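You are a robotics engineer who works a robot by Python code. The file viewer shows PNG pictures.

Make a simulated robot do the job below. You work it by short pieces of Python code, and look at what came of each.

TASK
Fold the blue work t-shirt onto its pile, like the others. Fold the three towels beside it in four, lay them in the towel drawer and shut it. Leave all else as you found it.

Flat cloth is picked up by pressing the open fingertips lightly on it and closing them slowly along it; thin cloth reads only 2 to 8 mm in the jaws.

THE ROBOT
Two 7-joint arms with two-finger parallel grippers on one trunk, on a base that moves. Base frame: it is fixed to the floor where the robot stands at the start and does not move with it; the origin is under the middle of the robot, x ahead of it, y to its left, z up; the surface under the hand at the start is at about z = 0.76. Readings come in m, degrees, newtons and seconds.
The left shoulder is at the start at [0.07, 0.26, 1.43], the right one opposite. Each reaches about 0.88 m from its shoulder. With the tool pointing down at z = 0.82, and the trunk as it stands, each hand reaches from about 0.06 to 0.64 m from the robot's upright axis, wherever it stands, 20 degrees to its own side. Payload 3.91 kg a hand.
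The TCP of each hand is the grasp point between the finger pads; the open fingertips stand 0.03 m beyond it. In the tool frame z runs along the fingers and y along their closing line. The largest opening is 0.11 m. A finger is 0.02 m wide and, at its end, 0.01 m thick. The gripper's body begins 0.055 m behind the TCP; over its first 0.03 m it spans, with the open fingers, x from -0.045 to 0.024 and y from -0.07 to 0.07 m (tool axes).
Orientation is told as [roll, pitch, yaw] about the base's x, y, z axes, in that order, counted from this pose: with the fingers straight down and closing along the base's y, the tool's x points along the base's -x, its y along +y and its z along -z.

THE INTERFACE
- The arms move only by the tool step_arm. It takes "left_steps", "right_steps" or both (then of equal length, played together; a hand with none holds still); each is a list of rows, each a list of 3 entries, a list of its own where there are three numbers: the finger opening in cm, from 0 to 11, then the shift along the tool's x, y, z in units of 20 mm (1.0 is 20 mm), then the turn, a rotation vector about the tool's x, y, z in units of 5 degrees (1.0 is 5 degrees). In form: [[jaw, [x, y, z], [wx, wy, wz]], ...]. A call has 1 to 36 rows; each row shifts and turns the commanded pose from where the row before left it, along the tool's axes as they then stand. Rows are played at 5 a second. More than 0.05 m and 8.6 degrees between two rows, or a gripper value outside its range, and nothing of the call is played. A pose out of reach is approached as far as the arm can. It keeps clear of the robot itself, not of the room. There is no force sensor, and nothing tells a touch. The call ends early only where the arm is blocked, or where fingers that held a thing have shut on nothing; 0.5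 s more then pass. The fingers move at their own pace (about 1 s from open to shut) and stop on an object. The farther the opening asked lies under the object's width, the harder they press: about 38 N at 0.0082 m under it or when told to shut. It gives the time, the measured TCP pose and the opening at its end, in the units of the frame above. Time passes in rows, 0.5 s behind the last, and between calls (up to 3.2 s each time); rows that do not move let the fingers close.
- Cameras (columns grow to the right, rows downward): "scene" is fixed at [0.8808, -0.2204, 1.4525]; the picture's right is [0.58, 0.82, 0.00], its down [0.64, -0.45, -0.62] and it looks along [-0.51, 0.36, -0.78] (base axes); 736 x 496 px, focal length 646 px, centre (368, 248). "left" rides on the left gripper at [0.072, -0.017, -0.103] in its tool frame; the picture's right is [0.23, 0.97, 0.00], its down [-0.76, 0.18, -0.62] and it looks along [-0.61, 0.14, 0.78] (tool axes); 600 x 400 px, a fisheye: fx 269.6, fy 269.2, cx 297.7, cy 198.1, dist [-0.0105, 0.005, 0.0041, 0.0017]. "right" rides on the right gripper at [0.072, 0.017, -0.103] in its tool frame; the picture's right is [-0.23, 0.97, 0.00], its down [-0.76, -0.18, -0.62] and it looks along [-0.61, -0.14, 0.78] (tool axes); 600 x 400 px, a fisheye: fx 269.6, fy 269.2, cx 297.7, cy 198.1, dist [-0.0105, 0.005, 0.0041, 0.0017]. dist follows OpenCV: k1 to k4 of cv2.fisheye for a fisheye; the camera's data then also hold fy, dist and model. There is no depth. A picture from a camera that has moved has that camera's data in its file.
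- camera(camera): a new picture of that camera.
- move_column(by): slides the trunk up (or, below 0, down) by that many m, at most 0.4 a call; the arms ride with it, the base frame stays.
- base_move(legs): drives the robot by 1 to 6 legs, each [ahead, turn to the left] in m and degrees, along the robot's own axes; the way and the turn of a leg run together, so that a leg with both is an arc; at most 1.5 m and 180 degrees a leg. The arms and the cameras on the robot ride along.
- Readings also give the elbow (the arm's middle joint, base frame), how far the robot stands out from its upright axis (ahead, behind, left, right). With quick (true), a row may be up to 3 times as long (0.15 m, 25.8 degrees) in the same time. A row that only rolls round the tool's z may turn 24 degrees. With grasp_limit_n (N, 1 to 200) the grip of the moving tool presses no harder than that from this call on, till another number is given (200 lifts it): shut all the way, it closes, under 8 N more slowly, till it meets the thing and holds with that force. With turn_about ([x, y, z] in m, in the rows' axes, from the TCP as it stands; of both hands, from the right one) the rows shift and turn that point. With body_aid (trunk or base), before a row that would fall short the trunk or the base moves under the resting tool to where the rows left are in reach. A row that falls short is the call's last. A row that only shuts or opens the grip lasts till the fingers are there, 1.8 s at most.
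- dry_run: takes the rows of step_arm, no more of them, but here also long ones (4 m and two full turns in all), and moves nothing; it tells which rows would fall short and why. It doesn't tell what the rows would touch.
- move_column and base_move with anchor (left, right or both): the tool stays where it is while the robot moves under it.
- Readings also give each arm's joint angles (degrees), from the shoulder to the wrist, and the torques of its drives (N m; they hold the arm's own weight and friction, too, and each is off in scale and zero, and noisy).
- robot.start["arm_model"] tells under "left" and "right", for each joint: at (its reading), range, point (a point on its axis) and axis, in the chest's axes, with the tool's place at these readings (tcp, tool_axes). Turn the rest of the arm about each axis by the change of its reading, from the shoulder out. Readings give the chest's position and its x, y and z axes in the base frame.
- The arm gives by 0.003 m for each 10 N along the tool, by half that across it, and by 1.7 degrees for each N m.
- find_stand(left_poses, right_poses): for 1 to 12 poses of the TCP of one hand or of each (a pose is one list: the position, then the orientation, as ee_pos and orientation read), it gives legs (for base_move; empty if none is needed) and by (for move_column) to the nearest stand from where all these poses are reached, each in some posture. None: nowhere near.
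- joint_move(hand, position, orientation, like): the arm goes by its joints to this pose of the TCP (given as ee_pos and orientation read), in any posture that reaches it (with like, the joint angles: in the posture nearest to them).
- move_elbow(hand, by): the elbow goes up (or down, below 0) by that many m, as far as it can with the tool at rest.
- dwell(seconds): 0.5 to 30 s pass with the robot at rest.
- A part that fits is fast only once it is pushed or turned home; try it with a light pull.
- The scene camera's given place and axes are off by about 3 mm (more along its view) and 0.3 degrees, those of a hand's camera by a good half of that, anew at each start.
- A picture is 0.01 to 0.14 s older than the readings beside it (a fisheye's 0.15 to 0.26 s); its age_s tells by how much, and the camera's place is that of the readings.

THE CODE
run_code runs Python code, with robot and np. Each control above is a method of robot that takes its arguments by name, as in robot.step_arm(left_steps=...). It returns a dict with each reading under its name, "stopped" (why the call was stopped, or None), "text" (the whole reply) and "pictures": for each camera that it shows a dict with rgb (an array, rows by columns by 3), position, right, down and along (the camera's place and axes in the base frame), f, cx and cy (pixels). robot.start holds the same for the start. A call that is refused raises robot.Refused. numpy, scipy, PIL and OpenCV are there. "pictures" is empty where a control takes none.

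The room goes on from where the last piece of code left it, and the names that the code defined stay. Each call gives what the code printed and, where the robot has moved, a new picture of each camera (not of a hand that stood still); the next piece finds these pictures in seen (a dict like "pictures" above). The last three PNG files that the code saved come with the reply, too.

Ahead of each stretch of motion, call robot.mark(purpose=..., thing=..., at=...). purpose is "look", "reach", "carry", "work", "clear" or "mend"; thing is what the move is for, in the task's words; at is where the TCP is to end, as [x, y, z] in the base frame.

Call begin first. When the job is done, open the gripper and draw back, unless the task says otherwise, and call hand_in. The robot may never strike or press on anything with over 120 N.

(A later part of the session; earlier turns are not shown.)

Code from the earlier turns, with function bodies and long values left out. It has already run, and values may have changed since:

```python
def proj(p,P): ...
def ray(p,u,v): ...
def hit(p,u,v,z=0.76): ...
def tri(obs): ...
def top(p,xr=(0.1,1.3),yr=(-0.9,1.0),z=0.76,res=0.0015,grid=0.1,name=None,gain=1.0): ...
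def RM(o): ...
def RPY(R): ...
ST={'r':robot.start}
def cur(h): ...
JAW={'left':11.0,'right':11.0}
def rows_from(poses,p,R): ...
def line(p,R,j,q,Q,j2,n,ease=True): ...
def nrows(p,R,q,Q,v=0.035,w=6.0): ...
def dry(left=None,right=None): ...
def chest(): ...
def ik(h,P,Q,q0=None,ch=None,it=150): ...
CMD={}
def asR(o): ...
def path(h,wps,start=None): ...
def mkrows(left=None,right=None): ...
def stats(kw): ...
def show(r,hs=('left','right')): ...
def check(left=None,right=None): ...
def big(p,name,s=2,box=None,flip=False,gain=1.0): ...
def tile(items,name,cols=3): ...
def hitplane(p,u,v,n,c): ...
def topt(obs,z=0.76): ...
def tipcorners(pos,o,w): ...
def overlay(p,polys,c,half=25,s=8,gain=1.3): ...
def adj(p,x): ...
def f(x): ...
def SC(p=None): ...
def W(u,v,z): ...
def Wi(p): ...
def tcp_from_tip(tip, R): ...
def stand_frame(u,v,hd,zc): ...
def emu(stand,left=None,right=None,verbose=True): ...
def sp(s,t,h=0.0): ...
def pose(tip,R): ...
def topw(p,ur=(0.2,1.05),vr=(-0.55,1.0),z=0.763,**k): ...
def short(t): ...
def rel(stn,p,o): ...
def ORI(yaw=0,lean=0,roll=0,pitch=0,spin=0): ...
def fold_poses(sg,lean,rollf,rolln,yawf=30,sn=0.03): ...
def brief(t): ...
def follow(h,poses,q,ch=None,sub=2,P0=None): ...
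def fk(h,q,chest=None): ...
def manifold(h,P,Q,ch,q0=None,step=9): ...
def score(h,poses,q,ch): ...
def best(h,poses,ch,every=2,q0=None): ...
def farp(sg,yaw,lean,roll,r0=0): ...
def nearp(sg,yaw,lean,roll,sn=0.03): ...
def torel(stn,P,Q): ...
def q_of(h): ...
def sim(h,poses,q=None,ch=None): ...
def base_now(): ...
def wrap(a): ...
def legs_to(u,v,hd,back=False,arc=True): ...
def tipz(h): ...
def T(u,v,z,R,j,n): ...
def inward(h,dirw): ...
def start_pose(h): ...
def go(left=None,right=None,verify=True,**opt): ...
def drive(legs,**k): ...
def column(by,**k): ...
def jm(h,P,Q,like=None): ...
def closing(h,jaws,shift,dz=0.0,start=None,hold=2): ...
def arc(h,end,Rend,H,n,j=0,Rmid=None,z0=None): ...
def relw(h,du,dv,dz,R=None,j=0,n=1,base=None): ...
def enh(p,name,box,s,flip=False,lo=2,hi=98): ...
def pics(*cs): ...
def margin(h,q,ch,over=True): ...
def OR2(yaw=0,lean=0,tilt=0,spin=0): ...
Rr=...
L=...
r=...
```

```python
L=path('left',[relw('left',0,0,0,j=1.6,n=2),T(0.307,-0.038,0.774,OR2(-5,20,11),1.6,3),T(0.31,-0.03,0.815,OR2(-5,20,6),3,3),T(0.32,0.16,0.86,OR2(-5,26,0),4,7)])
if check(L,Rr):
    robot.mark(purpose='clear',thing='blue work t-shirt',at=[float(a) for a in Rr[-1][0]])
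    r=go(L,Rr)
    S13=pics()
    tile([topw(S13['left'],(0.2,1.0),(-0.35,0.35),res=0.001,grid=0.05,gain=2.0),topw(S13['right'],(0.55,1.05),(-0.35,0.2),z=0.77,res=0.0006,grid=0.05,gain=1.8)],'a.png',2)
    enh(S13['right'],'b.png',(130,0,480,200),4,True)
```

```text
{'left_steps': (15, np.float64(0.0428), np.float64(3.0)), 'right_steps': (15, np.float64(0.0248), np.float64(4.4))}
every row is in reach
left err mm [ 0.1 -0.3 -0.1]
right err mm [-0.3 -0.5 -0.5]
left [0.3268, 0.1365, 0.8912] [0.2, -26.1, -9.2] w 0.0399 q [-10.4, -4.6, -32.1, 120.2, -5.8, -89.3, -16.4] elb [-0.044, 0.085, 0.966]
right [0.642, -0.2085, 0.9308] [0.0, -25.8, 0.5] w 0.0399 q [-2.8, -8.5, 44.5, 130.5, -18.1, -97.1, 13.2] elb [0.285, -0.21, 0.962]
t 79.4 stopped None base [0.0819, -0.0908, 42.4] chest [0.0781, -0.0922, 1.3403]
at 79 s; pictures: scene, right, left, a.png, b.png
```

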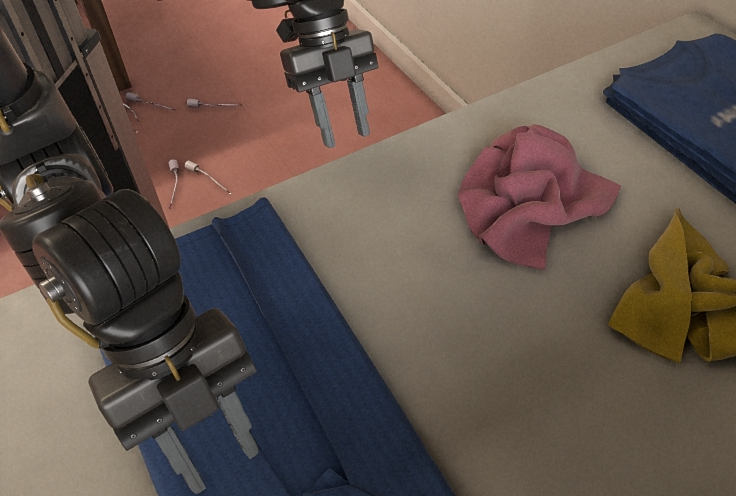

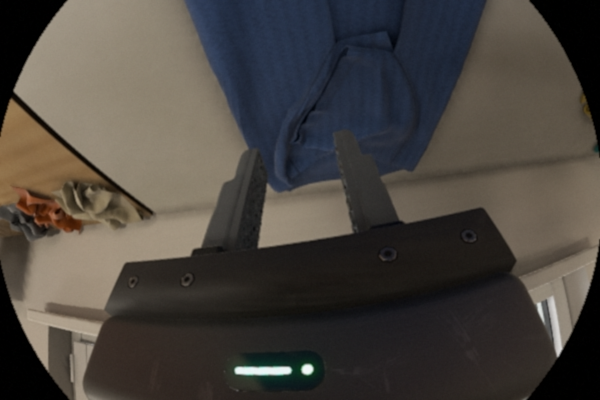

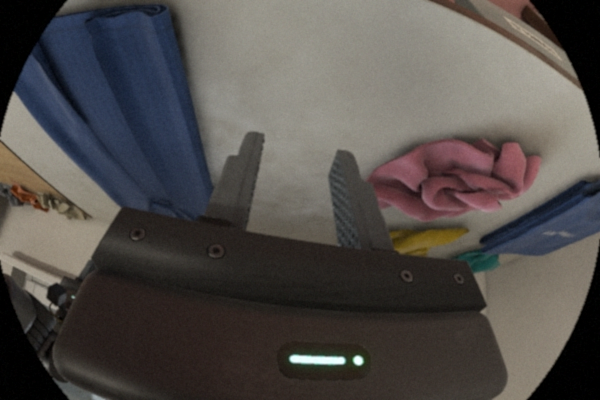

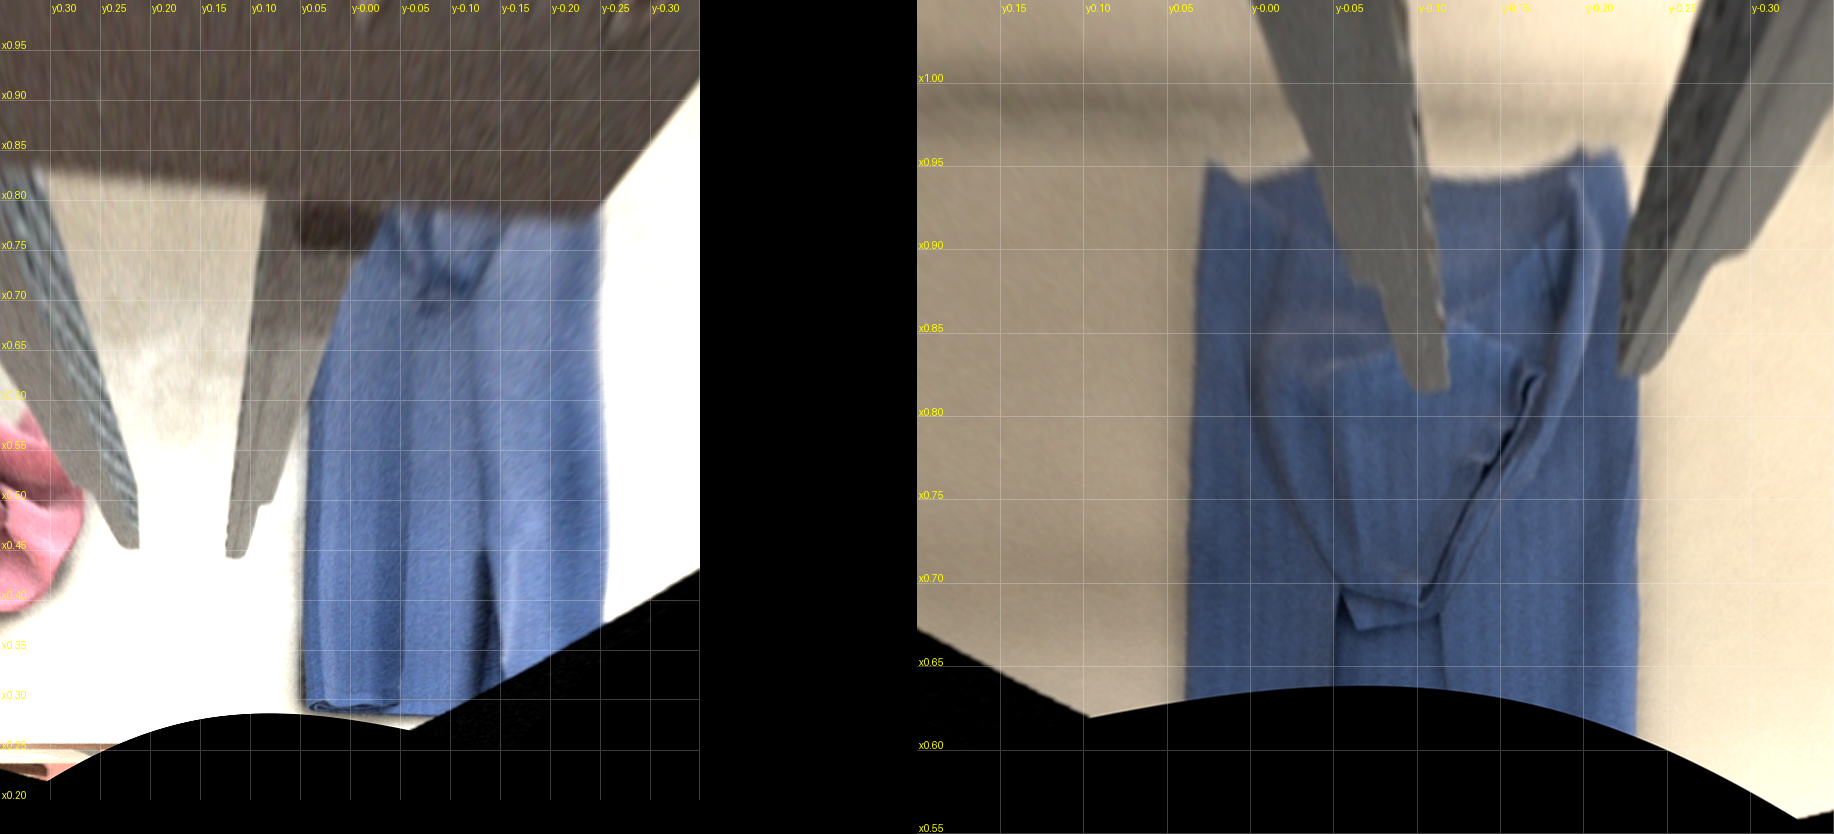

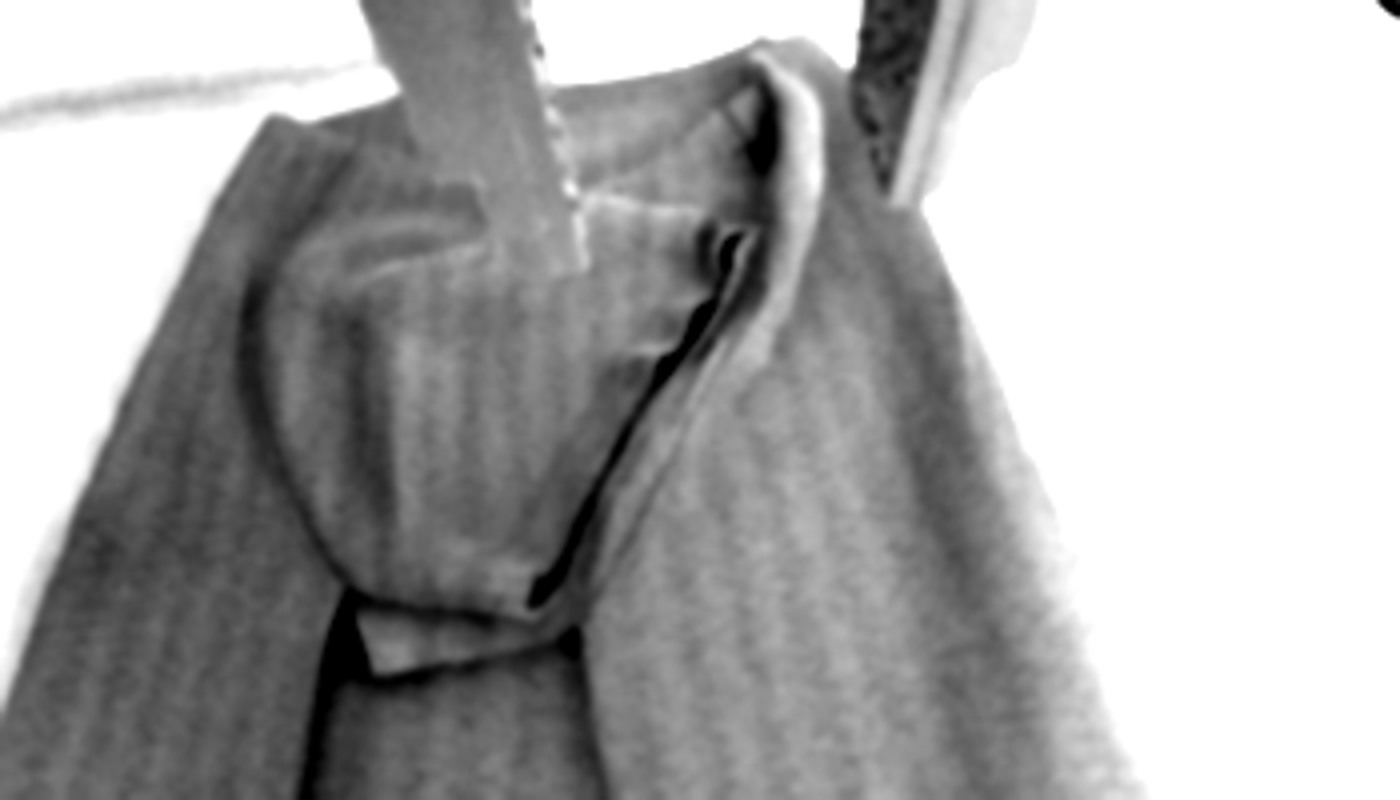

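```python
sc=S13['scene']
print('floor things',[Wi(hit(sc,*uv,0.01)).round(2) for uv in((130,97),(192,102),(240,105),(173,165),(190,166),(230,193),(170,207),(125,88))])
robot.mark(purpose='reach',thing='blue work t-shirt, hem',at=[float(a) for a in W(0.375,-0.088,0.79)])
drive(legs_to(0.135,-0.094,0))
S14=pics()
tile([topw(S14['scene'],(0.2,1.0),(-0.35,0.35),res=0.001,grid=0.05,gain=2.0)],'a.png',1)
print(Wi(cur('left')[0]),Wi(cur('right')[0]))
```

```text
floor things [array([-1.06,  0.08,  0.01]), array([-0.93,  0.25,  0.01]), array([-0.83,  0.39,  0.01]), array([-0.67,  0.09,  0.01]), array([-0.64,  0.13,  0.01]), array([-0.47,  0.19,  0.01]), array([-0.51,  0.01,  0.01]), array([-1.12,  0.08,  0.01])]
legs [[0.0, -63.95], [0.0512, 17.54]] -> base(table frame) [ 0.134 -0.095 -0.302  1.34 ] stopped None
[ 0.4715 -0.0944  0.8913] [ 0.4715 -0.562   0.9308]
at 84 s; pictures: scene, right, left, a.png
```

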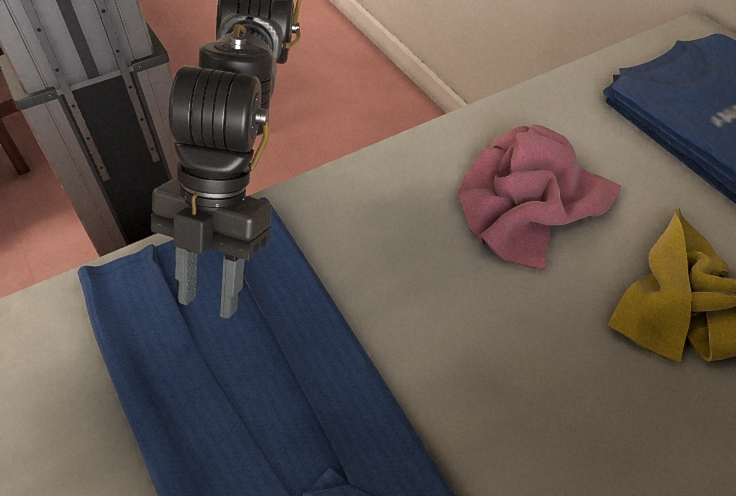

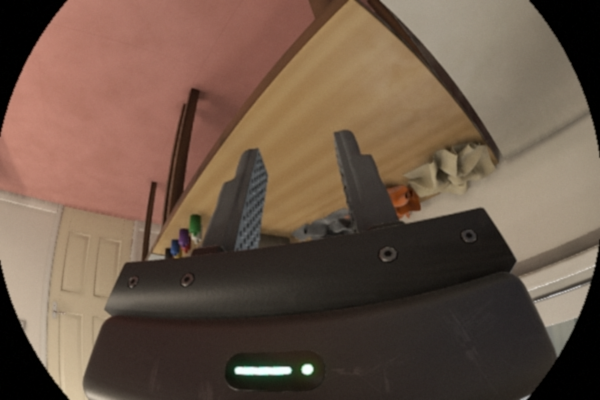

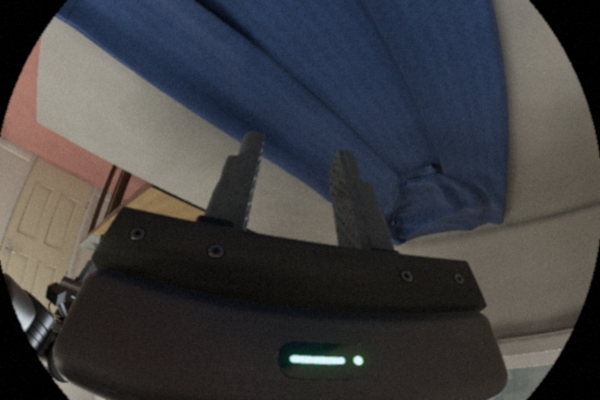

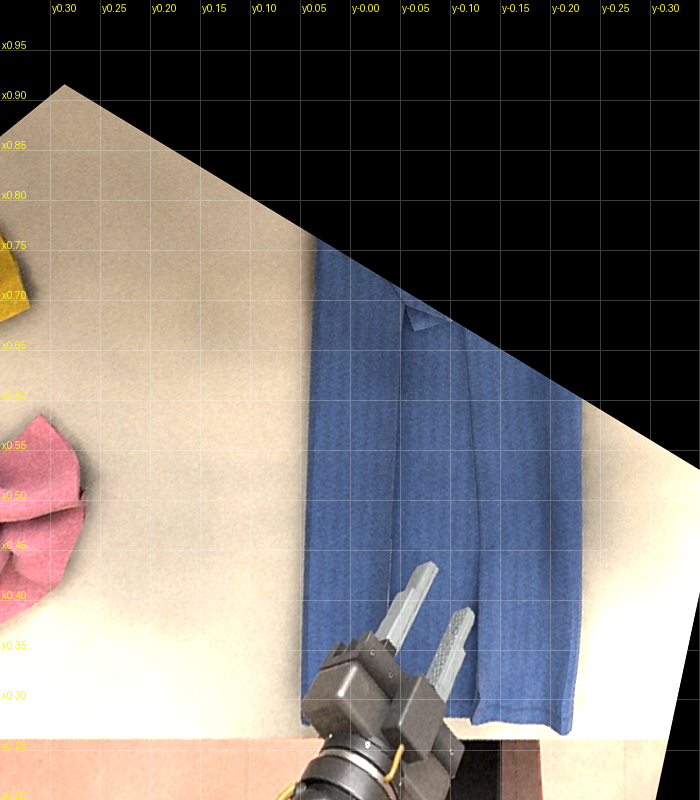

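```python
RD=OR2(-55,20)
L=path('left',[T(0.372,-0.086,0.785,RD,1.6,5),T(0.370,-0.086,0.7605,RD,1.6,3),T(0.370,-0.086,0.7605,RD,1.6,1),T(0.296,-0.086,0.7605,RD,1.6,7)])
Rr=path('right',[T(0.62,-0.33,0.90,OR2(-10,28),3.4,16)])
sim('left',L);sim('right',Rr)
if check(L,Rr):
    robot.mark(purpose='work',thing='blue work t-shirt, draw the hem over the edge',at=[float(a) for a in L[-1][0]])
    r=go(L,Rr)
    S15=pics()
    tile([topw(S15['scene'],(0.15,1.0),(-0.35,0.35),res=0.001,grid=0.05,gain=2.0),topw(S15['right'],(0.55,1.05),(-0.35,0.2),z=0.77,res=0.0006,grid=0.05,gain=1.8)],'a.png',2)
```

```text
left margin 15.0 elbcol at 0 / 16 end [  12.9   20.8 -102.3  115.3   29.9  -77.    17.9] elbow [0.299 0.249 0.984] min elbow z 0.965
right margin 7.6 j2 at 0 / 16 end [  4.9  -1.6   3.2 118.1 -43.3 -97.   48.1] elbow [ 0.24  -0.366  0.966] min elbow z 0.961
{'left_steps': (16, np.float64(0.0359), np.float64(1.4)), 'right_steps': (16, np.float64(0.0171), np.float64(2.0))}
every row is in reach
left err mm [ 2.6 -0.6  1.5]
right err mm [ 0.8  0.1 -0.9]
left [0.2911, -0.1073, 0.7936] [0.3, -20.2, -59.2] w 0.016 q [14.9, 20.6, -104.5, 115.5, 29.7, -77.5, 20.4] elb [0.311, 0.247, 0.986]
right [0.5899, -0.3731, 0.9303] [-0.2, -28.0, -14.0] w 0.0338 q [4.8, -0.9, 2.2, 118.1, -42.0, -96.9, 47.9] elb [0.239, -0.37, 0.966]
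t 87.9 stopped None base [0.1267, -0.1052, -4.5] chest [0.1275, -0.1048, 1.3402]
at 88 s; pictures: scene, right, left, a.png
```

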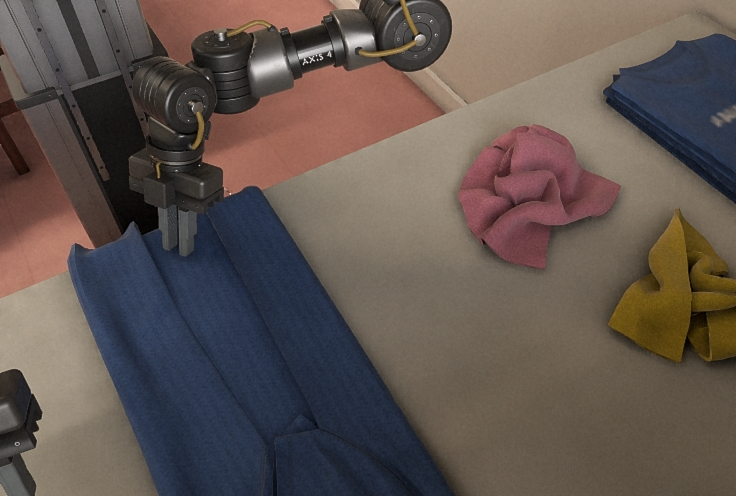

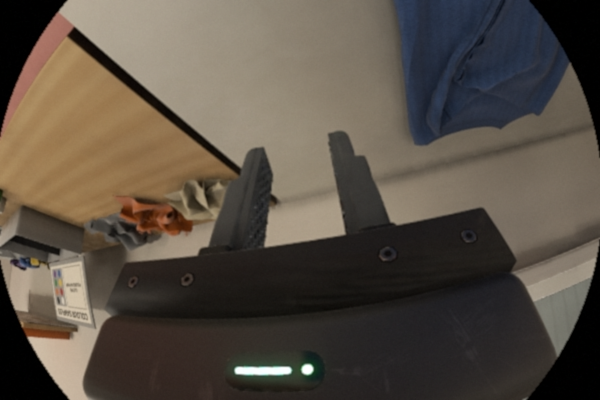

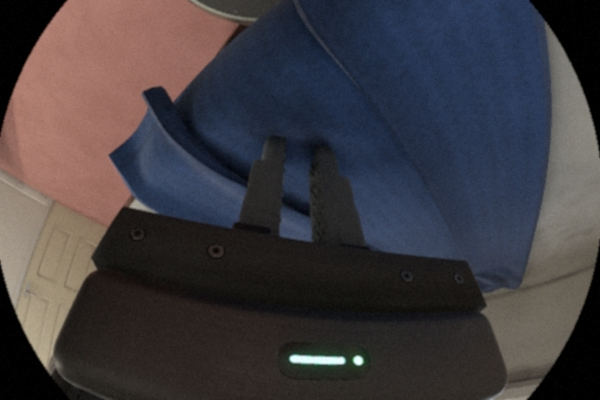

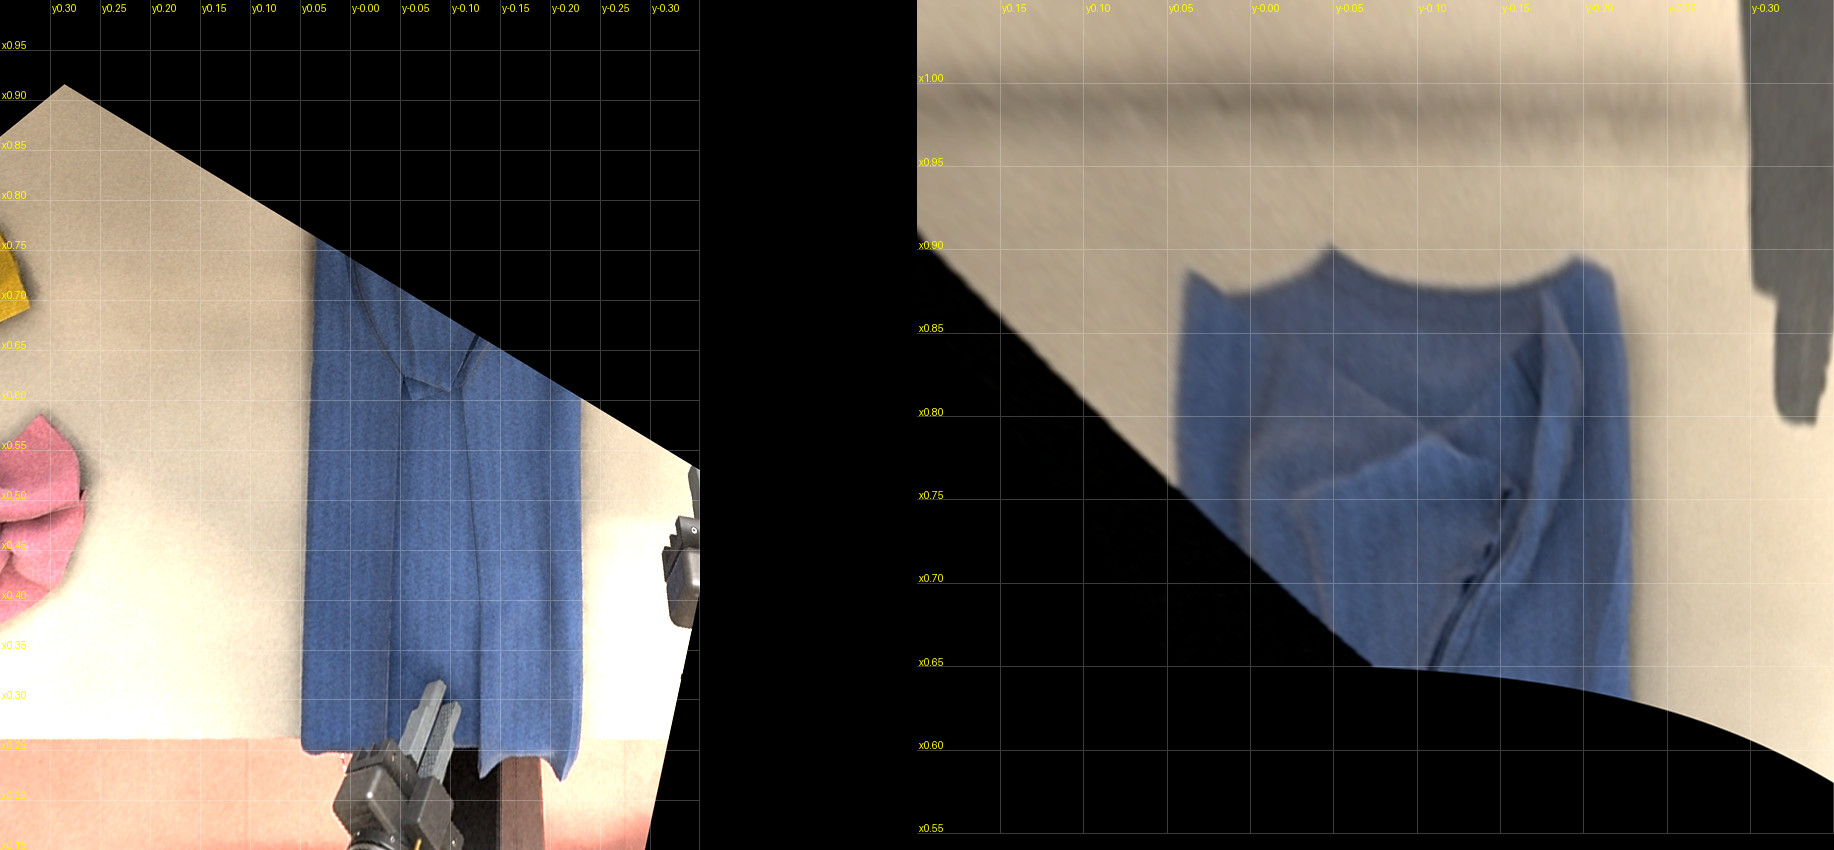

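```python
RG_=OR2(-2,31)
L=path('left',[relw('left',0.005,0,0.045,j=2,n=3),T(0.50,0.0,0.88,OR2(-28,28),3.6,7),T(0.835,0.016,0.835,RG_,3.6,10)])
Rr=path('right',[T(0.83,-0.211,0.835,RG_,3.6,20)])
ql=sim('left',L);qr=sim('right',Rr)
u0,v0,h0,zc=base_now()
s1=stand_frame(u0,v0,h0,1.30);s2=stand_frame(u0-0.29,v0,h0,1.30)
for h,v,q in(('left',0.0,ql),('right',-0.195,qr)):
    A=[T(0.848,v,0.763,RG_,0,1),T(0.73,v,0.90,OR2(-2,42),0,1),T(0.60,v,1.025,OR2(-2,55),0,1)]
    q=sim(h,A,q,s1)
    B=[T(0.60,v,1.025,OR2(-2,55),0,1),T(0.53,v,1.06,OR2(0,57),0,1),T(0.38,v,0.94,OR2(0,60),0,1),T(0.235,v,0.79,OR2(0,62),0,1)]
    q=sim(h,B,q,s2)
check(L,Rr)
```

```text
left margin -6.0 j2 at 18 / 20 end [ 35.  -21.6   6.2  55.9  35.8 -52.2 -36.1] elbow [ 0.434 -0.005  1.069] min elbow z 0.982
right margin 16.2 j2 at 0 / 20 end [ 41.7   5.7 -42.4  59.  -23.1 -61.8  63.4] elbow [ 0.443 -0.408  1.072] min elbow z 0.967
left margin -13.4 reach at 2 / 3 end [ -1.5 -22.  -38.6 137.3  83.  -48.4 -79. ] elbow [ 0.22  -0.011  0.956] min elbow z 0.956
left margin -4.5 j2 at 0 / 4 end [-15.7   6.8 -53.2 107.3  56.4 -22.4  -7.7] elbow [-0.154  0.197  0.93 ] min elbow z 0.93
right margin 1.0 j6 at 2 / 3 end [  30.9   17.1  -54.7  138.   -27.8 -114.    82.7] elbow [ 0.374 -0.473  0.993] min elbow z 0.993
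right margin 4.2 j6 at 3 / 4 end [  55.1    8.  -133.4  109.2  -31.5 -110.8  163.4] elbow [ 0.182 -0.402  1.066] min elbow z 1.06
{'left_steps': (20, np.float64(0.041), np.float64(4.0)), 'right_steps': (20, np.float64(0.0124), np.float64(0.4))}
every row is in reach
at 89 s; pictures: scene
```

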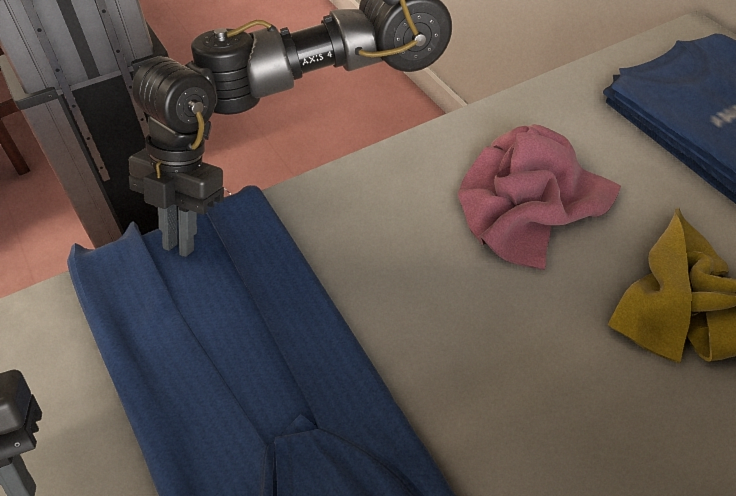

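```python
def seq_score(h,segs,q):
    m=(99,'',0);qs=[]
    for k,(poses,ch) in enumerate(segs):
        mm,kk,i,out=score(h,poses,q,ch);q=out[-1][0];qs.append(q)
        if mm<m[0]:m=(round(mm,1),kk,(k,i))
    return m,qs
def seq_best(h,segs,every=2,top_=2):
    P0=segs[0][0][0];S=[q for q in manifold(h,P0[0],P0[1],segs[0][1]) if q[1]<70]
    res=sorted([(seq_score(h,segs,q),q) for q in S[::every]],key=lambda x:-x[0][0][0])
    return res[:top_]
def lastfold(v,a,la,zc,back=0.29,le=60,yaw=0):
    s1=stand_frame(u0,v0,h0,zc);s2=stand_frame(u0-back,v0,h0,zc)
    an=T(0.848-a,v,0.78+a,OR2(yaw,la),0,1)
    A=[T(0.835,v,0.80,RG_,0,1),T(0.848,v,0.763,RG_,0,1),T(0.848-a/2,v,0.775+a/2,OR2(yaw/2,(31+la)/2),0,1),an]
    B=[an,T(0.54,v,1.065,OR2(yaw,max(la,58)),0,1),T(0.38,v,0.94,OR2(yaw,58),0,1),T(0.235,v,0.79,OR2(yaw/2,le),0,1)]
    return [(A,s1),(B,s2)]
for a,la,zc in((0.16,45,1.31),(0.16,55,1.31),(0.2,52,1.31),(0.2,62,1.31)):
    for h,v in(('left',0.0),('right',-0.195)):
        for (m,qs),q in seq_best(h,lastfold(v,a,la,zc),2,2):print(a,la,zc,h,m,q,qs[0],qs[1])
```

```text
0.16 45 1.31 left (np.float64(1.4), 'j2', (1, 0)) [ 33.2 -12.4 -13.7  56.2  21.2 -59.4  -5.5] [  55.1   18.6 -101.5  110.9   81.6  -96.4   19.6] [ -6.1  12.1 -67.9 104.8  69.7 -29.4  -1.9]
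0.16 45 1.31 left (np.float64(1.0), 'j3', (1, 2)) [ 33.6  -8.2 -20.1  57.2  12.6 -61.6   8. ] [ 46.9  21.5 -87.6 113.1  56.5 -93.3  31.5] [  60.2    2.8 -146.   108.8   -6.7 -107.4  152.5]
0.16 45 1.31 right (np.float64(7.2), 'j6', (1, 3)) [ 46.6   5.1 -51.   53.5 -27.8 -57.1  74.7] [ 27.7  15.  -42.5 114.1 -35.6 -91.6  80. ] [  56.1    7.4 -135.4  108.4  -27.8 -107.8  161.9]
0.16 45 1.31 right (np.float64(7.1), 'j3', (1, 3)) [ 44.5   4.3 -47.1  54.2 -24.1 -58.9  68.1] [ 28.8  16.8 -46.5 114.4 -26.3 -91.3  74.9] [  58.1    5.6 -139.9  108.7  -19.5 -107.4  158.4]
0.16 55 1.31 left (np.float64(1.0), 'j3', (1, 2)) [ 33.2 -12.4 -13.7  56.2  21.2 -59.4  -5.5] [ 16.   -1.6 -49.8 112.1  82.3 -59.9 -38.9] [  60.2    2.8 -146.   108.8   -6.7 -107.4  152.5]
0.16 55 1.31 left (np.float64(1.0), 'j5', (0, 3)) [ 33.6  -8.2 -20.1  57.2  12.6 -61.6   8. ] [ 16.5  -1.1 -50.5 112.   83.  -60.2 -38.5] [  60.2    2.8 -146.   108.8   -6.7 -107.4  152.5]
0.16 55 1.31 right (np.float64(7.5), 'j6', (1, 3)) [ 44.5   4.3 -47.1  54.2 -24.1 -58.9  68.1] [ 59.2  26.9 -99.7 115.9   7.5 -88.5  91. ] [  57.5    6.2 -138.5  108.6  -22.1 -107.5  159.5]
0.16 55 1.31 right (np.float64(7.0), 'j6', (1, 3)) [ 46.6   5.1 -51.   53.5 -27.8 -57.1  74.7] [ 57.8  27.1 -96.1 115.9  -0.3 -88.4  95.5] [  55.2    8.  -133.6  108.2  -31.  -108.   163.3]
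0.2 52 1.31 left (np.float64(1.0), 'j3', (1, 2)) [ 33.2 -12.4 -13.7  56.2  21.2 -59.4  -5.5] [  81.9   13.7 -137.8  125.4   67.5 -101.6   70.1] [  60.2    2.8 -146.   108.8   -6.7 -107.4  152.5]
0.2 52 1.31 left (np.float64(1.0), 'j3', (1, 2)) [ 33.6  -8.2 -20.1  57.2  12.6 -61.6   8. ] [  77.9   17.8 -130.1  125.7   57.3 -100.9   71.7] [  60.2    2.8 -146.   108.8   -6.7 -107.4  152.5]
0.2 52 1.31 right (np.float64(7.2), 'j6', (1, 3)) [ 46.6   5.1 -51.   53.5 -27.8 -57.1  74.7] [ 34.2  22.2 -58.4 126.1 -26.5 -99.   86.9] [  56.1    7.3 -135.6  108.4  -27.5 -107.8  161.8]
0.2 52 1.31 right (np.float64(6.4), 'j3', (1, 3)) [ 44.5   4.3 -47.1  54.2 -24.1 -58.9  68.1] [ 38.   24.3 -65.  126.2 -18.5 -98.8  85.3] [  58.4    5.3 -140.6  108.8  -18.2 -107.3  157.9]
0.2 62 1.31 left (np.float64(1.0), 'j5', (0, 3)) [ 33.2 -12.4 -13.7  56.2  21.2 -59.4  -5.5] [  7.3  -7.1 -47.7 124.6  83.  -48.7 -52.1] [ -5.   12.5 -69.7 104.6  71.2 -30.   -1.4]
0.2 62 1.31 left (np.float64(1.0), 'j5', (0, 3)) [ 33.6  -8.2 -20.1  57.2  12.6 -61.6   8. ] [  7.3  -7.1 -47.7 124.6  83.  -48.7 -52.1] [ -5.   12.5 -69.7 104.6  71.2 -30.   -1.4]
0.2 62 1.31 right (np.float64(7.2), 'j6', (1, 3)) [ 46.6   5.1 -51.   53.5 -27.8 -57.1  74.7] [  72.9   22.7 -116.4  126.1   -0.3 -100.8  114.4] [  56.1    7.4 -135.4  108.4  -27.8 -107.8  161.9]
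0.2 62 1.31 right (np.float64(6.7), 'j3', (1, 3)) [ 44.5   4.3 -47.1  54.2 -24.1 -58.9  68.1] [  76.4   20.8 -122.3  126.1    7.  -100.9  113. ] [  58.2    5.4 -140.3  108.7  -18.8 -107.3  158.1]
at 89 s; pictures: none, as the robot has not moved
```

```python
def lastfold(v,sg,a,la,zc,back=0.30,le=50,y0=14,y1=24):
    s1=stand_frame(u0,v0,h0,zc);s2=stand_frame(u0-back,v0,h0,zc)
    an=T(0.848-a,v,0.78+a,OR2(-sg*y1,la),0,1);R=OR2(-sg*y0,30)
    A=[T(0.835,v,0.80,R,0,1),T(0.848,v,0.763,R,0,1),T(0.848-a/2,v,0.775+a/2,OR2(-sg*(y0+y1)/2,(31+la)/2),0,1),an]
    B=[an,T(0.54,v,1.065,OR2(-sg*y1,max(la,56)),0,1),T(0.38,v,0.94,OR2(-sg*y1,54),0,1),T(0.235,v,0.79,OR2(-sg*y1,le),0,1)]
    return [(A,s1),(B,s2)]
for a,la,zc,y1 in((0.16,48,1.31,22),(0.16,48,1.31,30),(0.2,55,1.31,26)):
    for h,v,sg in(('left',0.0,1),('right',-0.195,-1)):
        for (m,qs),q in seq_best(h,lastfold(v,sg,a,la,zc,y1=y1),2,3):print(a,la,zc,y1,h,m,q,qs[0],qs[1])
```

```text
0.16 48 1.31 22 left (np.float64(12.7), 'j4', (1, 0)) [ 38.9   2.  -29.4  56.  -23.8 -57.9  37.9] [ 13.3   2.2 -10.6 116.2 -53.  -75.1  47.4] [-11.4  18.6 -44.6 114.9  23.2 -45.4   3.9]
0.16 48 1.31 22 left (np.float64(8.3), 'j4', (1, 0)) [ 46.7   7.4 -47.3  53.3 -35.5 -49.1  63.3] [ 29.1  22.7 -38.4 116.  -55.6 -68.4  84.5] [  6.   29.3 -72.9 114.2  41.6 -48.7  15.8]
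0.16 48 1.31 22 left (np.float64(7.8), 'j2', (1, 1)) [ 36.2  -1.4 -22.5  57.2 -15.6 -60.5  24.4] [  9.   -5.7  -5.2 116.8 -39.9 -77.   25. ] [-18.2   9.5 -30.6 115.2  12.2 -44.4  -3.1]
0.16 48 1.31 22 right (np.float64(9.6), 'j4', (1, 0)) [ 39.5   1.9 -30.   55.2 -24.5 -57.2  38.5] [ 14.1   2.7 -10.7 115.7 -55.7 -74.5  50.1] [-11.4  18.7 -43.7 114.9  21.3 -45.5   4.5]
0.16 48 1.31 22 right (np.float64(8.3), 'j2', (1, 1)) [ 36.7  -1.4 -22.9  56.4 -16.5 -60.   25.1] [  9.4  -6.4  -3.8 116.4 -43.5 -76.9  26.7] [-18.4   9.  -29.1 115.1   9.9 -44.5  -2.9]
0.16 48 1.31 22 right (np.float64(8.3), 'j4', (1, 0)) [  68.4    8.6 -101.9   52.   -37.3  -21.3  112.6] [  73.6   32.  -103.1  116.8  -33.   -59.   120.8] [  44.4   25.1 -131.7  112.    72.8  -59.4   38.5]
0.16 48 1.31 30 left (np.float64(7.7), 'j4', (1, 0)) [  74.5    6.2 -119.4   54.1  -32.4  -14.6  127.5] [  87.    30.1 -124.9  116.8  -12.9  -50.2  115.6] [  49.    28.3 -134.4  113.1   60.1  -54.3   47.3]
0.16 48 1.31 30 left (np.float64(6.5), 'j3', (1, 3)) [  76.4    4.8 -125.6   54.7  -30.1  -12.3  132.6] [  90.8   27.3 -131.2  116.9   -9.1  -50.   118.5] [  52.3   25.6 -140.5  112.8   63.8  -55.7   49.8]
0.16 48 1.31 30 left (np.float64(2.3), 'j4', (1, 0)) [  70.2    8.3 -107.    53.1  -36.2  -19.6  117.3] [  78.3   34.3 -111.4  116.7  -20.4  -50.9  110.1] [  38.8   33.7 -117.4  113.8   50.4  -51.3   40.8]
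0.16 48 1.31 30 right (np.float64(5.1), 'j4', (1, 0)) [  76.7    4.2 -126.9   54.1  -29.5  -11.4  133.1] [  91.6   26.7 -132.7  116.6   -7.9  -49.2  118.4] [  53.    25.8 -140.9  112.8   62.6  -55.2   50.9]
0.16 48 1.31 30 right (np.float64(2.6), 'j4', (1, 0)) [  74.8    5.5 -120.7   53.6  -31.8  -13.6  127.9] [  87.7   29.6 -126.   116.5  -11.9  -49.4  115.4] [  48.5   29.4 -132.6  113.2   57.6  -53.5   47.5]
0.16 48 1.31 30 right (np.float64(0.0), 'j4', (1, 0)) [  72.7    6.7 -114.5   53.   -33.9  -16.   122.8] [  83.5   32.1 -119.3  116.5  -15.8  -49.7  112.6] [  41.9   33.  -121.6  113.6   51.3  -51.5   43.3]
0.2 55 1.31 26 left (np.float64(15.1), 'j4', (0, 3)) [ 46.7   7.4 -47.3  53.3 -35.5 -49.1  63.3] [ 28.6  30.  -43.8 128.9 -47.1 -68.2  83.6] [ -1.1  28.4 -59.4 114.9  26.2 -46.4  15.6]
0.2 55 1.31 26 left (np.float64(15.0), 'j4', (0, 3)) [ 51.2   9.1 -58.1  52.3 -38.7 -43.5  75.1] [ 37.4  35.5 -58.1 129.  -37.1 -67.8  87. ] [  9.2  32.6 -75.5 114.6  35.6 -48.   21.7]
0.2 55 1.31 26 left (np.float64(15.0), 'j4', (0, 3)) [ 53.6   9.7 -63.9  52.  -39.7 -40.5  80.7] [ 42.2  37.3 -65.2 129.  -32.9 -67.6  88.9] [ 14.2  33.6 -82.9 114.4  39.6 -48.9  24.4]
0.2 55 1.31 26 right (np.float64(15.2), 'j4', (0, 3)) [ 66.1   9.2 -95.7  51.6 -38.5 -24.1 107.4] [  67.3   39.3 -100.6  128.8  -12.3  -66.3   96.2] [  37.7   31.8 -117.8  113.3   56.6  -53.7   37.9]
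0.2 55 1.31 26 right (np.float64(15.2), 'j4', (0, 3)) [ 63.8   9.6 -89.4  51.3 -39.4 -27.1 102.3] [ 62.5  39.8 -93.8 128.8 -16.2 -66.3  94.8] [  33.7   33.1 -111.4  113.6   53.2  -52.6   35.6]
0.2 55 1.31 26 right (np.float64(15.2), 'j4', (0, 3)) [ 61.4   9.8 -83.2  51.1 -40.  -30.1  97.1] [ 57.6  39.9 -86.9 128.8 -20.2 -66.4  93.3] [  29.2   34.  -104.6  113.8   49.6  -51.5   33.1]
at 89 s; pictures: none, as the robot has not moved
```

```python
RL=OR2(-14,30);RR=OR2(14,30)
L=path('left',[relw('left',0.005,0,0.04,j=2,n=3),T(0.45,-0.02,0.87,OR2(-38,26),3.6,7)])
Rr=path('right',[T(0.825,-0.211,0.85,RR,3.6,10)])
print(sim('right',Rr))
robot.mark(purpose='reach',thing='blue work t-shirt, shoulders',at=[float(a) for a in Rr[-1][0]])
go(L,Rr)
P,Q,_,_=T(0.825,0.016,0.85,RL,3.6,1)
jm('left',P,Q,[43,6,-40,56,-31,-54,53])
column(-0.03)
S16=pics()
tile([topw(S16['left'],(0.76,0.96),(-0.28,0.1),z=0.772,res=0.0005,grid=0.02,gain=2.4),topw(S16['right'],(0.76,0.96),(-0.28,0.1),z=0.772,res=0.0005,grid=0.02,gain=1.9)],'a.png',2)
```

```text
right margin 16.2 j2 at 0 / 10 end [ 38.3   5.  -28.5  62.7 -32.2 -61.1  44.8] elbow [ 0.43  -0.408  1.06 ] min elbow z 0.969
[ 38.3   5.  -28.5  62.7 -32.2 -61.1  44.8]
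left err mm [-0.   0.7  0.4]
right err mm [ 1.   0.2 -1.2]
left [0.4442, -0.0494, 0.9017] [-0.4, -26.1, -41.9] w 0.0357 q [22.9, 25.5, -93.2, 131.2, 67.3, -89.7, -9.0] elb [0.364, 0.273, 1.013]
right [0.8021, -0.2717, 0.8798] [0.0, -30.0, 9.8] w 0.0369 q [38.9, 5.3, -29.5, 62.0, -32.7, -60.3, 46.1] elb [0.432, -0.409, 1.063]
t 91.3 stopped None base [0.1267, -0.1052, -4.5] chest [0.1274, -0.1044, 1.3403]
left [0.8183, -0.0428, 0.881] [0.3, -30.0, -18.5] w 0.0357 q [40.7, 7.3, -34.1, 62.1, -36.3, -58.7, 53.7] elb [0.484, 0.159, 1.071]
t 94.7 stopped None base [0.1267, -0.1052, -4.5] chest [0.1272, -0.1046, 1.3404]
chest z 1.311 stopped None
at 96 s; pictures: scene, right, left, a.png
```

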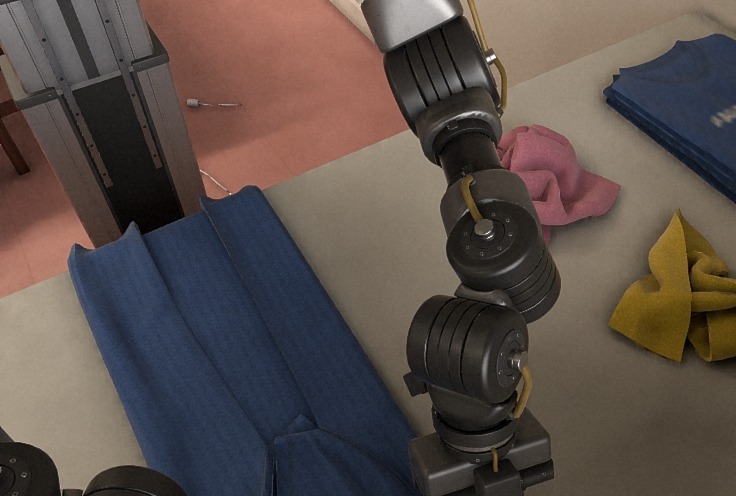

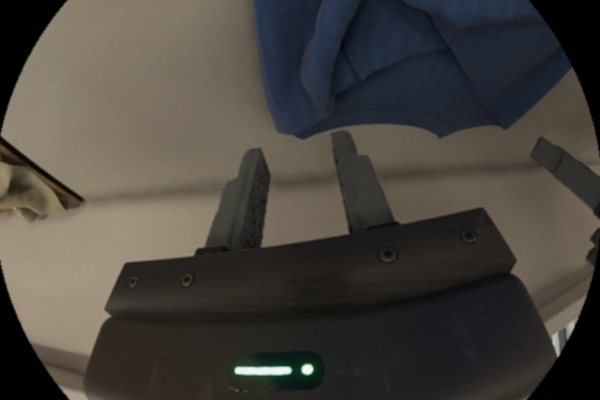

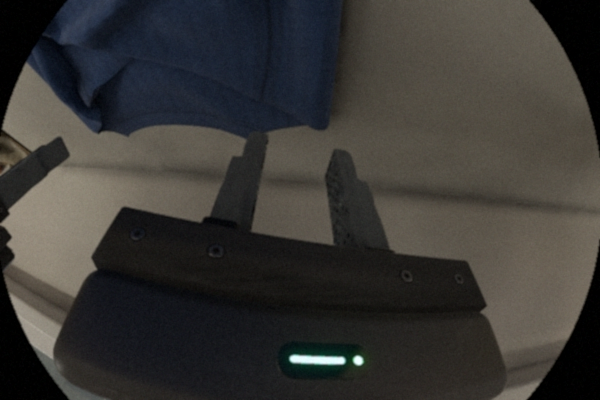

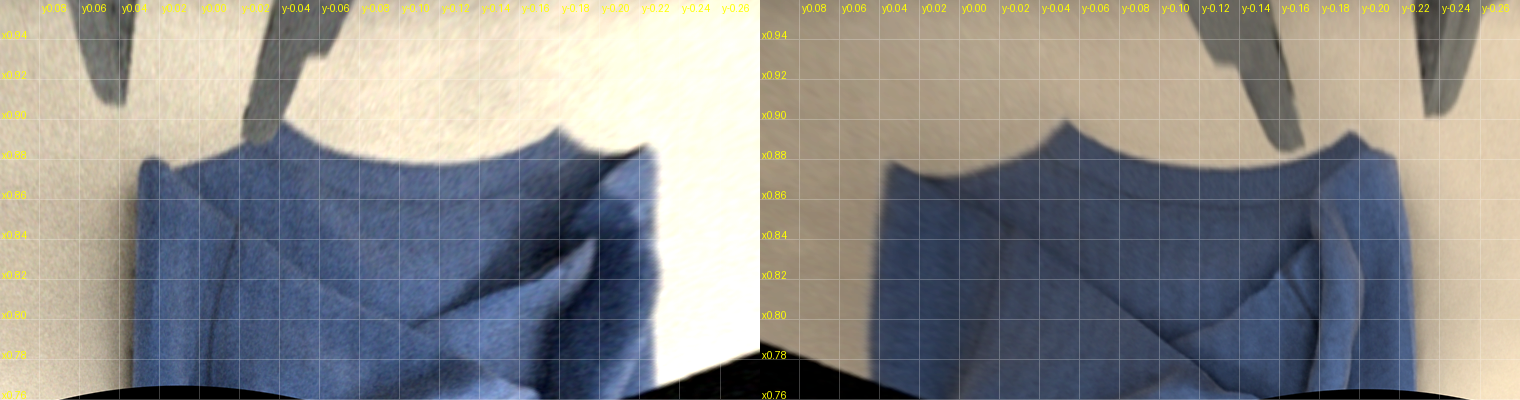

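```python
L=path('left',[T(0.845,0.020,0.792,RL,3.6,3),T(0.852,0.020,0.7615,RL,3.6,4)])
Rr=path('right',[T(0.846,-0.210,0.792,RR,3.6,3),T(0.853,-0.210,0.7625,RR,3.6,4)])
J=[3.6,2.9,2.2,1.5,0.8,0]
L+=closing('left',J,-RL[:,1]*0.014,0,start=L[-1][:2]);Rr+=closing('right',J,RR[:,1]*0.014,0,start=Rr[-1][:2])
ql=sim('left',L);qr=sim('right',Rr)
robot.mark(purpose='reach',thing='blue work t-shirt, shoulders',at=[float(a) for a in Rr[-1][0]])
r=go(L,Rr)
for h in('left','right'):print(tipz(h),r[h+'_gripper_width'],r[h+'_joint torques'])
```

```text
left margin 18.0 j2 at 12 / 15 end [ 45.4   2.  -40.5  39.3 -23.9 -43.4  45.2] elbow [0.502 0.12  1.062] min elbow z 1.047
right margin 16.0 j2 at 12 / 15 end [ 44.8   0.  -36.4  38.2 -21.2 -44.6  39. ] elbow [ 0.461 -0.374  1.06 ] min elbow z 1.04
left err mm [ 1.  -0.   2.1]
right err mm [ 0.8 -1.2  2.3]
left [0.8418, -0.0538, 0.7946] [-0.3, -30.2, -17.8] w 0.0038 q [45.3, 1.9, -39.7, 39.6, -23.8, -43.7, 44.8] elb [0.502, 0.12, 1.061]
right [0.8275, -0.2604, 0.7958] [-0.3, -30.3, 9.9] w 0.0042 q [44.5, 0.2, -36.0, 38.9, -20.9, -45.0, 38.4] elb [0.46, -0.375, 1.059]
t 99.2 stopped None base [0.1267, -0.1052, -4.5] chest [0.1259, -0.1045, 1.3109]
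[0.8497 0.0063 0.7636] 0.0038 [20.73, -1.28, 1.48, 6.69, 0.15, 0.16, -0.03]
[ 0.8507 -0.1977  0.7649] 0.0042 [18.34, -3.18, 4.15, 5.55, -0.01, -0.02, -0.19]
at 99 s; pictures: scene, right, left
```

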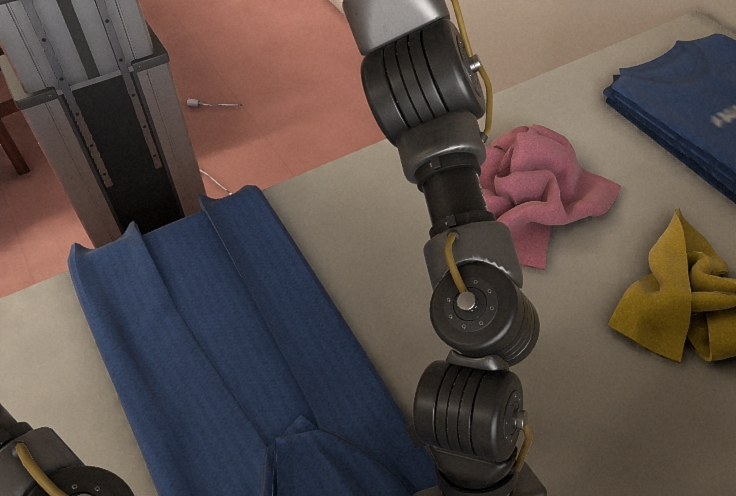

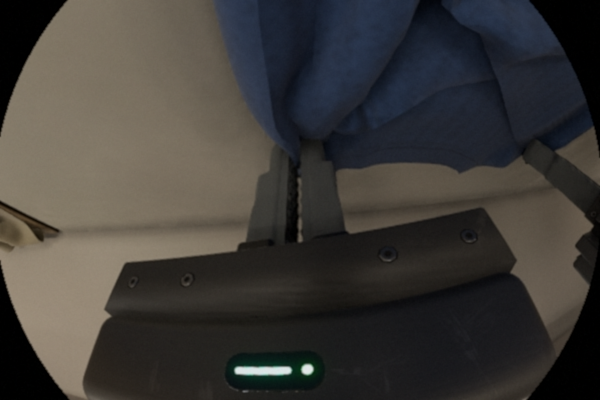

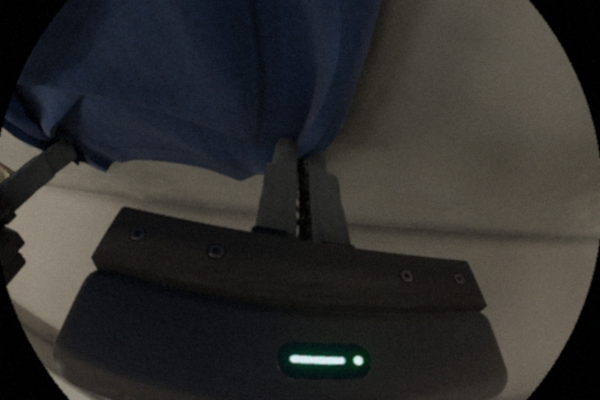

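```python
print(np.round(base_now(),3),tipz('left'),tipz('right'),JAW,list(CMD))
L=path('left',[T(0.835,0.007,0.795,OR2(-15,33),0,3),T(0.75,0.008,0.885,OR2(-20,43),0,4),T(0.65,0.009,0.985,OR2(-26,55),0,5)])
Rr=path('right',[T(0.836,-0.198,0.795,OR2(15,33),0,3),T(0.751,-0.197,0.885,OR2(20,43),0,4),T(0.651,-0.196,0.985,OR2(26,55),0,5)])
ql=sim('left',L);qr=sim('right',Rr)
if check(L,Rr):
    robot.mark(purpose='work',thing='blue work t-shirt, fold in half',at=[float(a) for a in L[-1][0]])
    r=go(L,Rr)
```

```text
[ 0.133 -0.095 -0.302  1.311] [0.8497 0.0063 0.7636] [ 0.8507 -0.1977  0.7649] {'left': 0, 'right': 0} ['left', 'right']
left margin 15.1 j4 at 11 / 12 end [ 20.7  19.8 -24.  128.9 -68.1 -67.5  84. ] elbow [0.379 0.253 0.984] min elbow z 0.979
right margin 8.9 j5 at 11 / 12 end [ 18.1  12.6 -16.4 127.8 -75.1 -68.4  80.2] elbow [ 0.313 -0.454  0.968] min elbow z 0.962
{'left_steps': (12, np.float64(0.0364), np.float64(2.8)), 'right_steps': (12, np.float64(0.0365), np.float64(2.8))}
every row is in reach
left err mm [ 1.7  0.9 -0.8]
right err mm [ 0.9  0.9 -1.3]
left [0.6343, -0.0283, 1.0096] [-1.0, -55.0, -29.1] w 0.0038 q [21.2, 20.5, -24.7, 129.0, -67.9, -67.4, 85.4] elb [0.382, 0.257, 0.986]
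right [0.6183, -0.2492, 1.0091] [-0.4, -54.8, 21.9] w 0.0042 q [19.2, 14.5, -19.2, 128.0, -73.4, -68.8, 81.9] elb [0.318, -0.466, 0.972]
t 102.3 stopped None base [0.1267, -0.1052, -4.5] chest [0.1277, -0.1042, 1.3104]
at 102 s; pictures: scene, right, left
```

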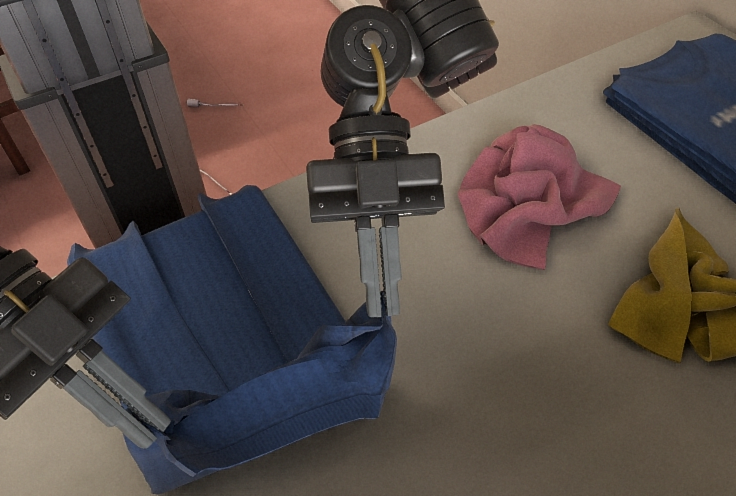

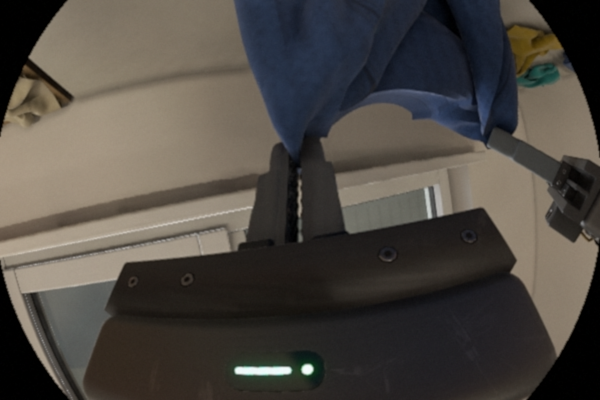

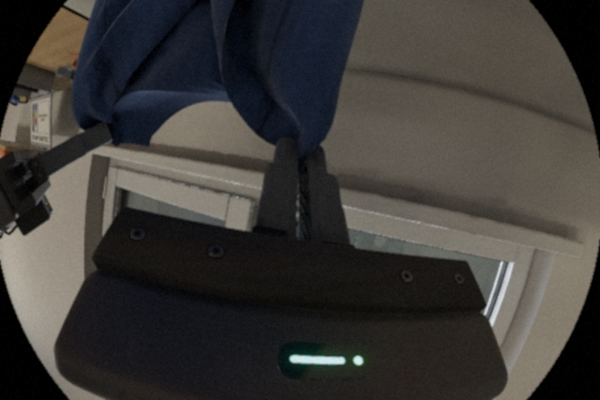

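```python
drive([[-0.30,0]],anchor='both');show(ST['r']);print(tipz('left'),tipz('right'))
```

```text
legs [[-0.3, 0]] -> base(table frame) [-0.165 -0.093 -0.567  1.31 ] stopped None
left [0.6342, -0.032, 1.0099] [-0.9, -55.0, -29.4] w 0.0038 q [51.7, 8.6, -28.3, 57.9, -32.8, -37.7, 38.4] elb [0.234, 0.189, 1.099]
right [0.6179, -0.2526, 1.0087] [-0.3, -54.8, 21.5] w 0.0042 q [51.1, 6.0, -24.7, 56.6, -31.6, -39.2, 32.8] elb [0.184, -0.398, 1.095]
t 110.0 stopped None base [-0.1735, -0.0828, -4.8] chest [-0.1715, -0.0804, 1.3104]
[0.6517 0.0061 0.9845] [ 0.6517 -0.1987  0.9832]
at 110 s; pictures: scene, right, left
```

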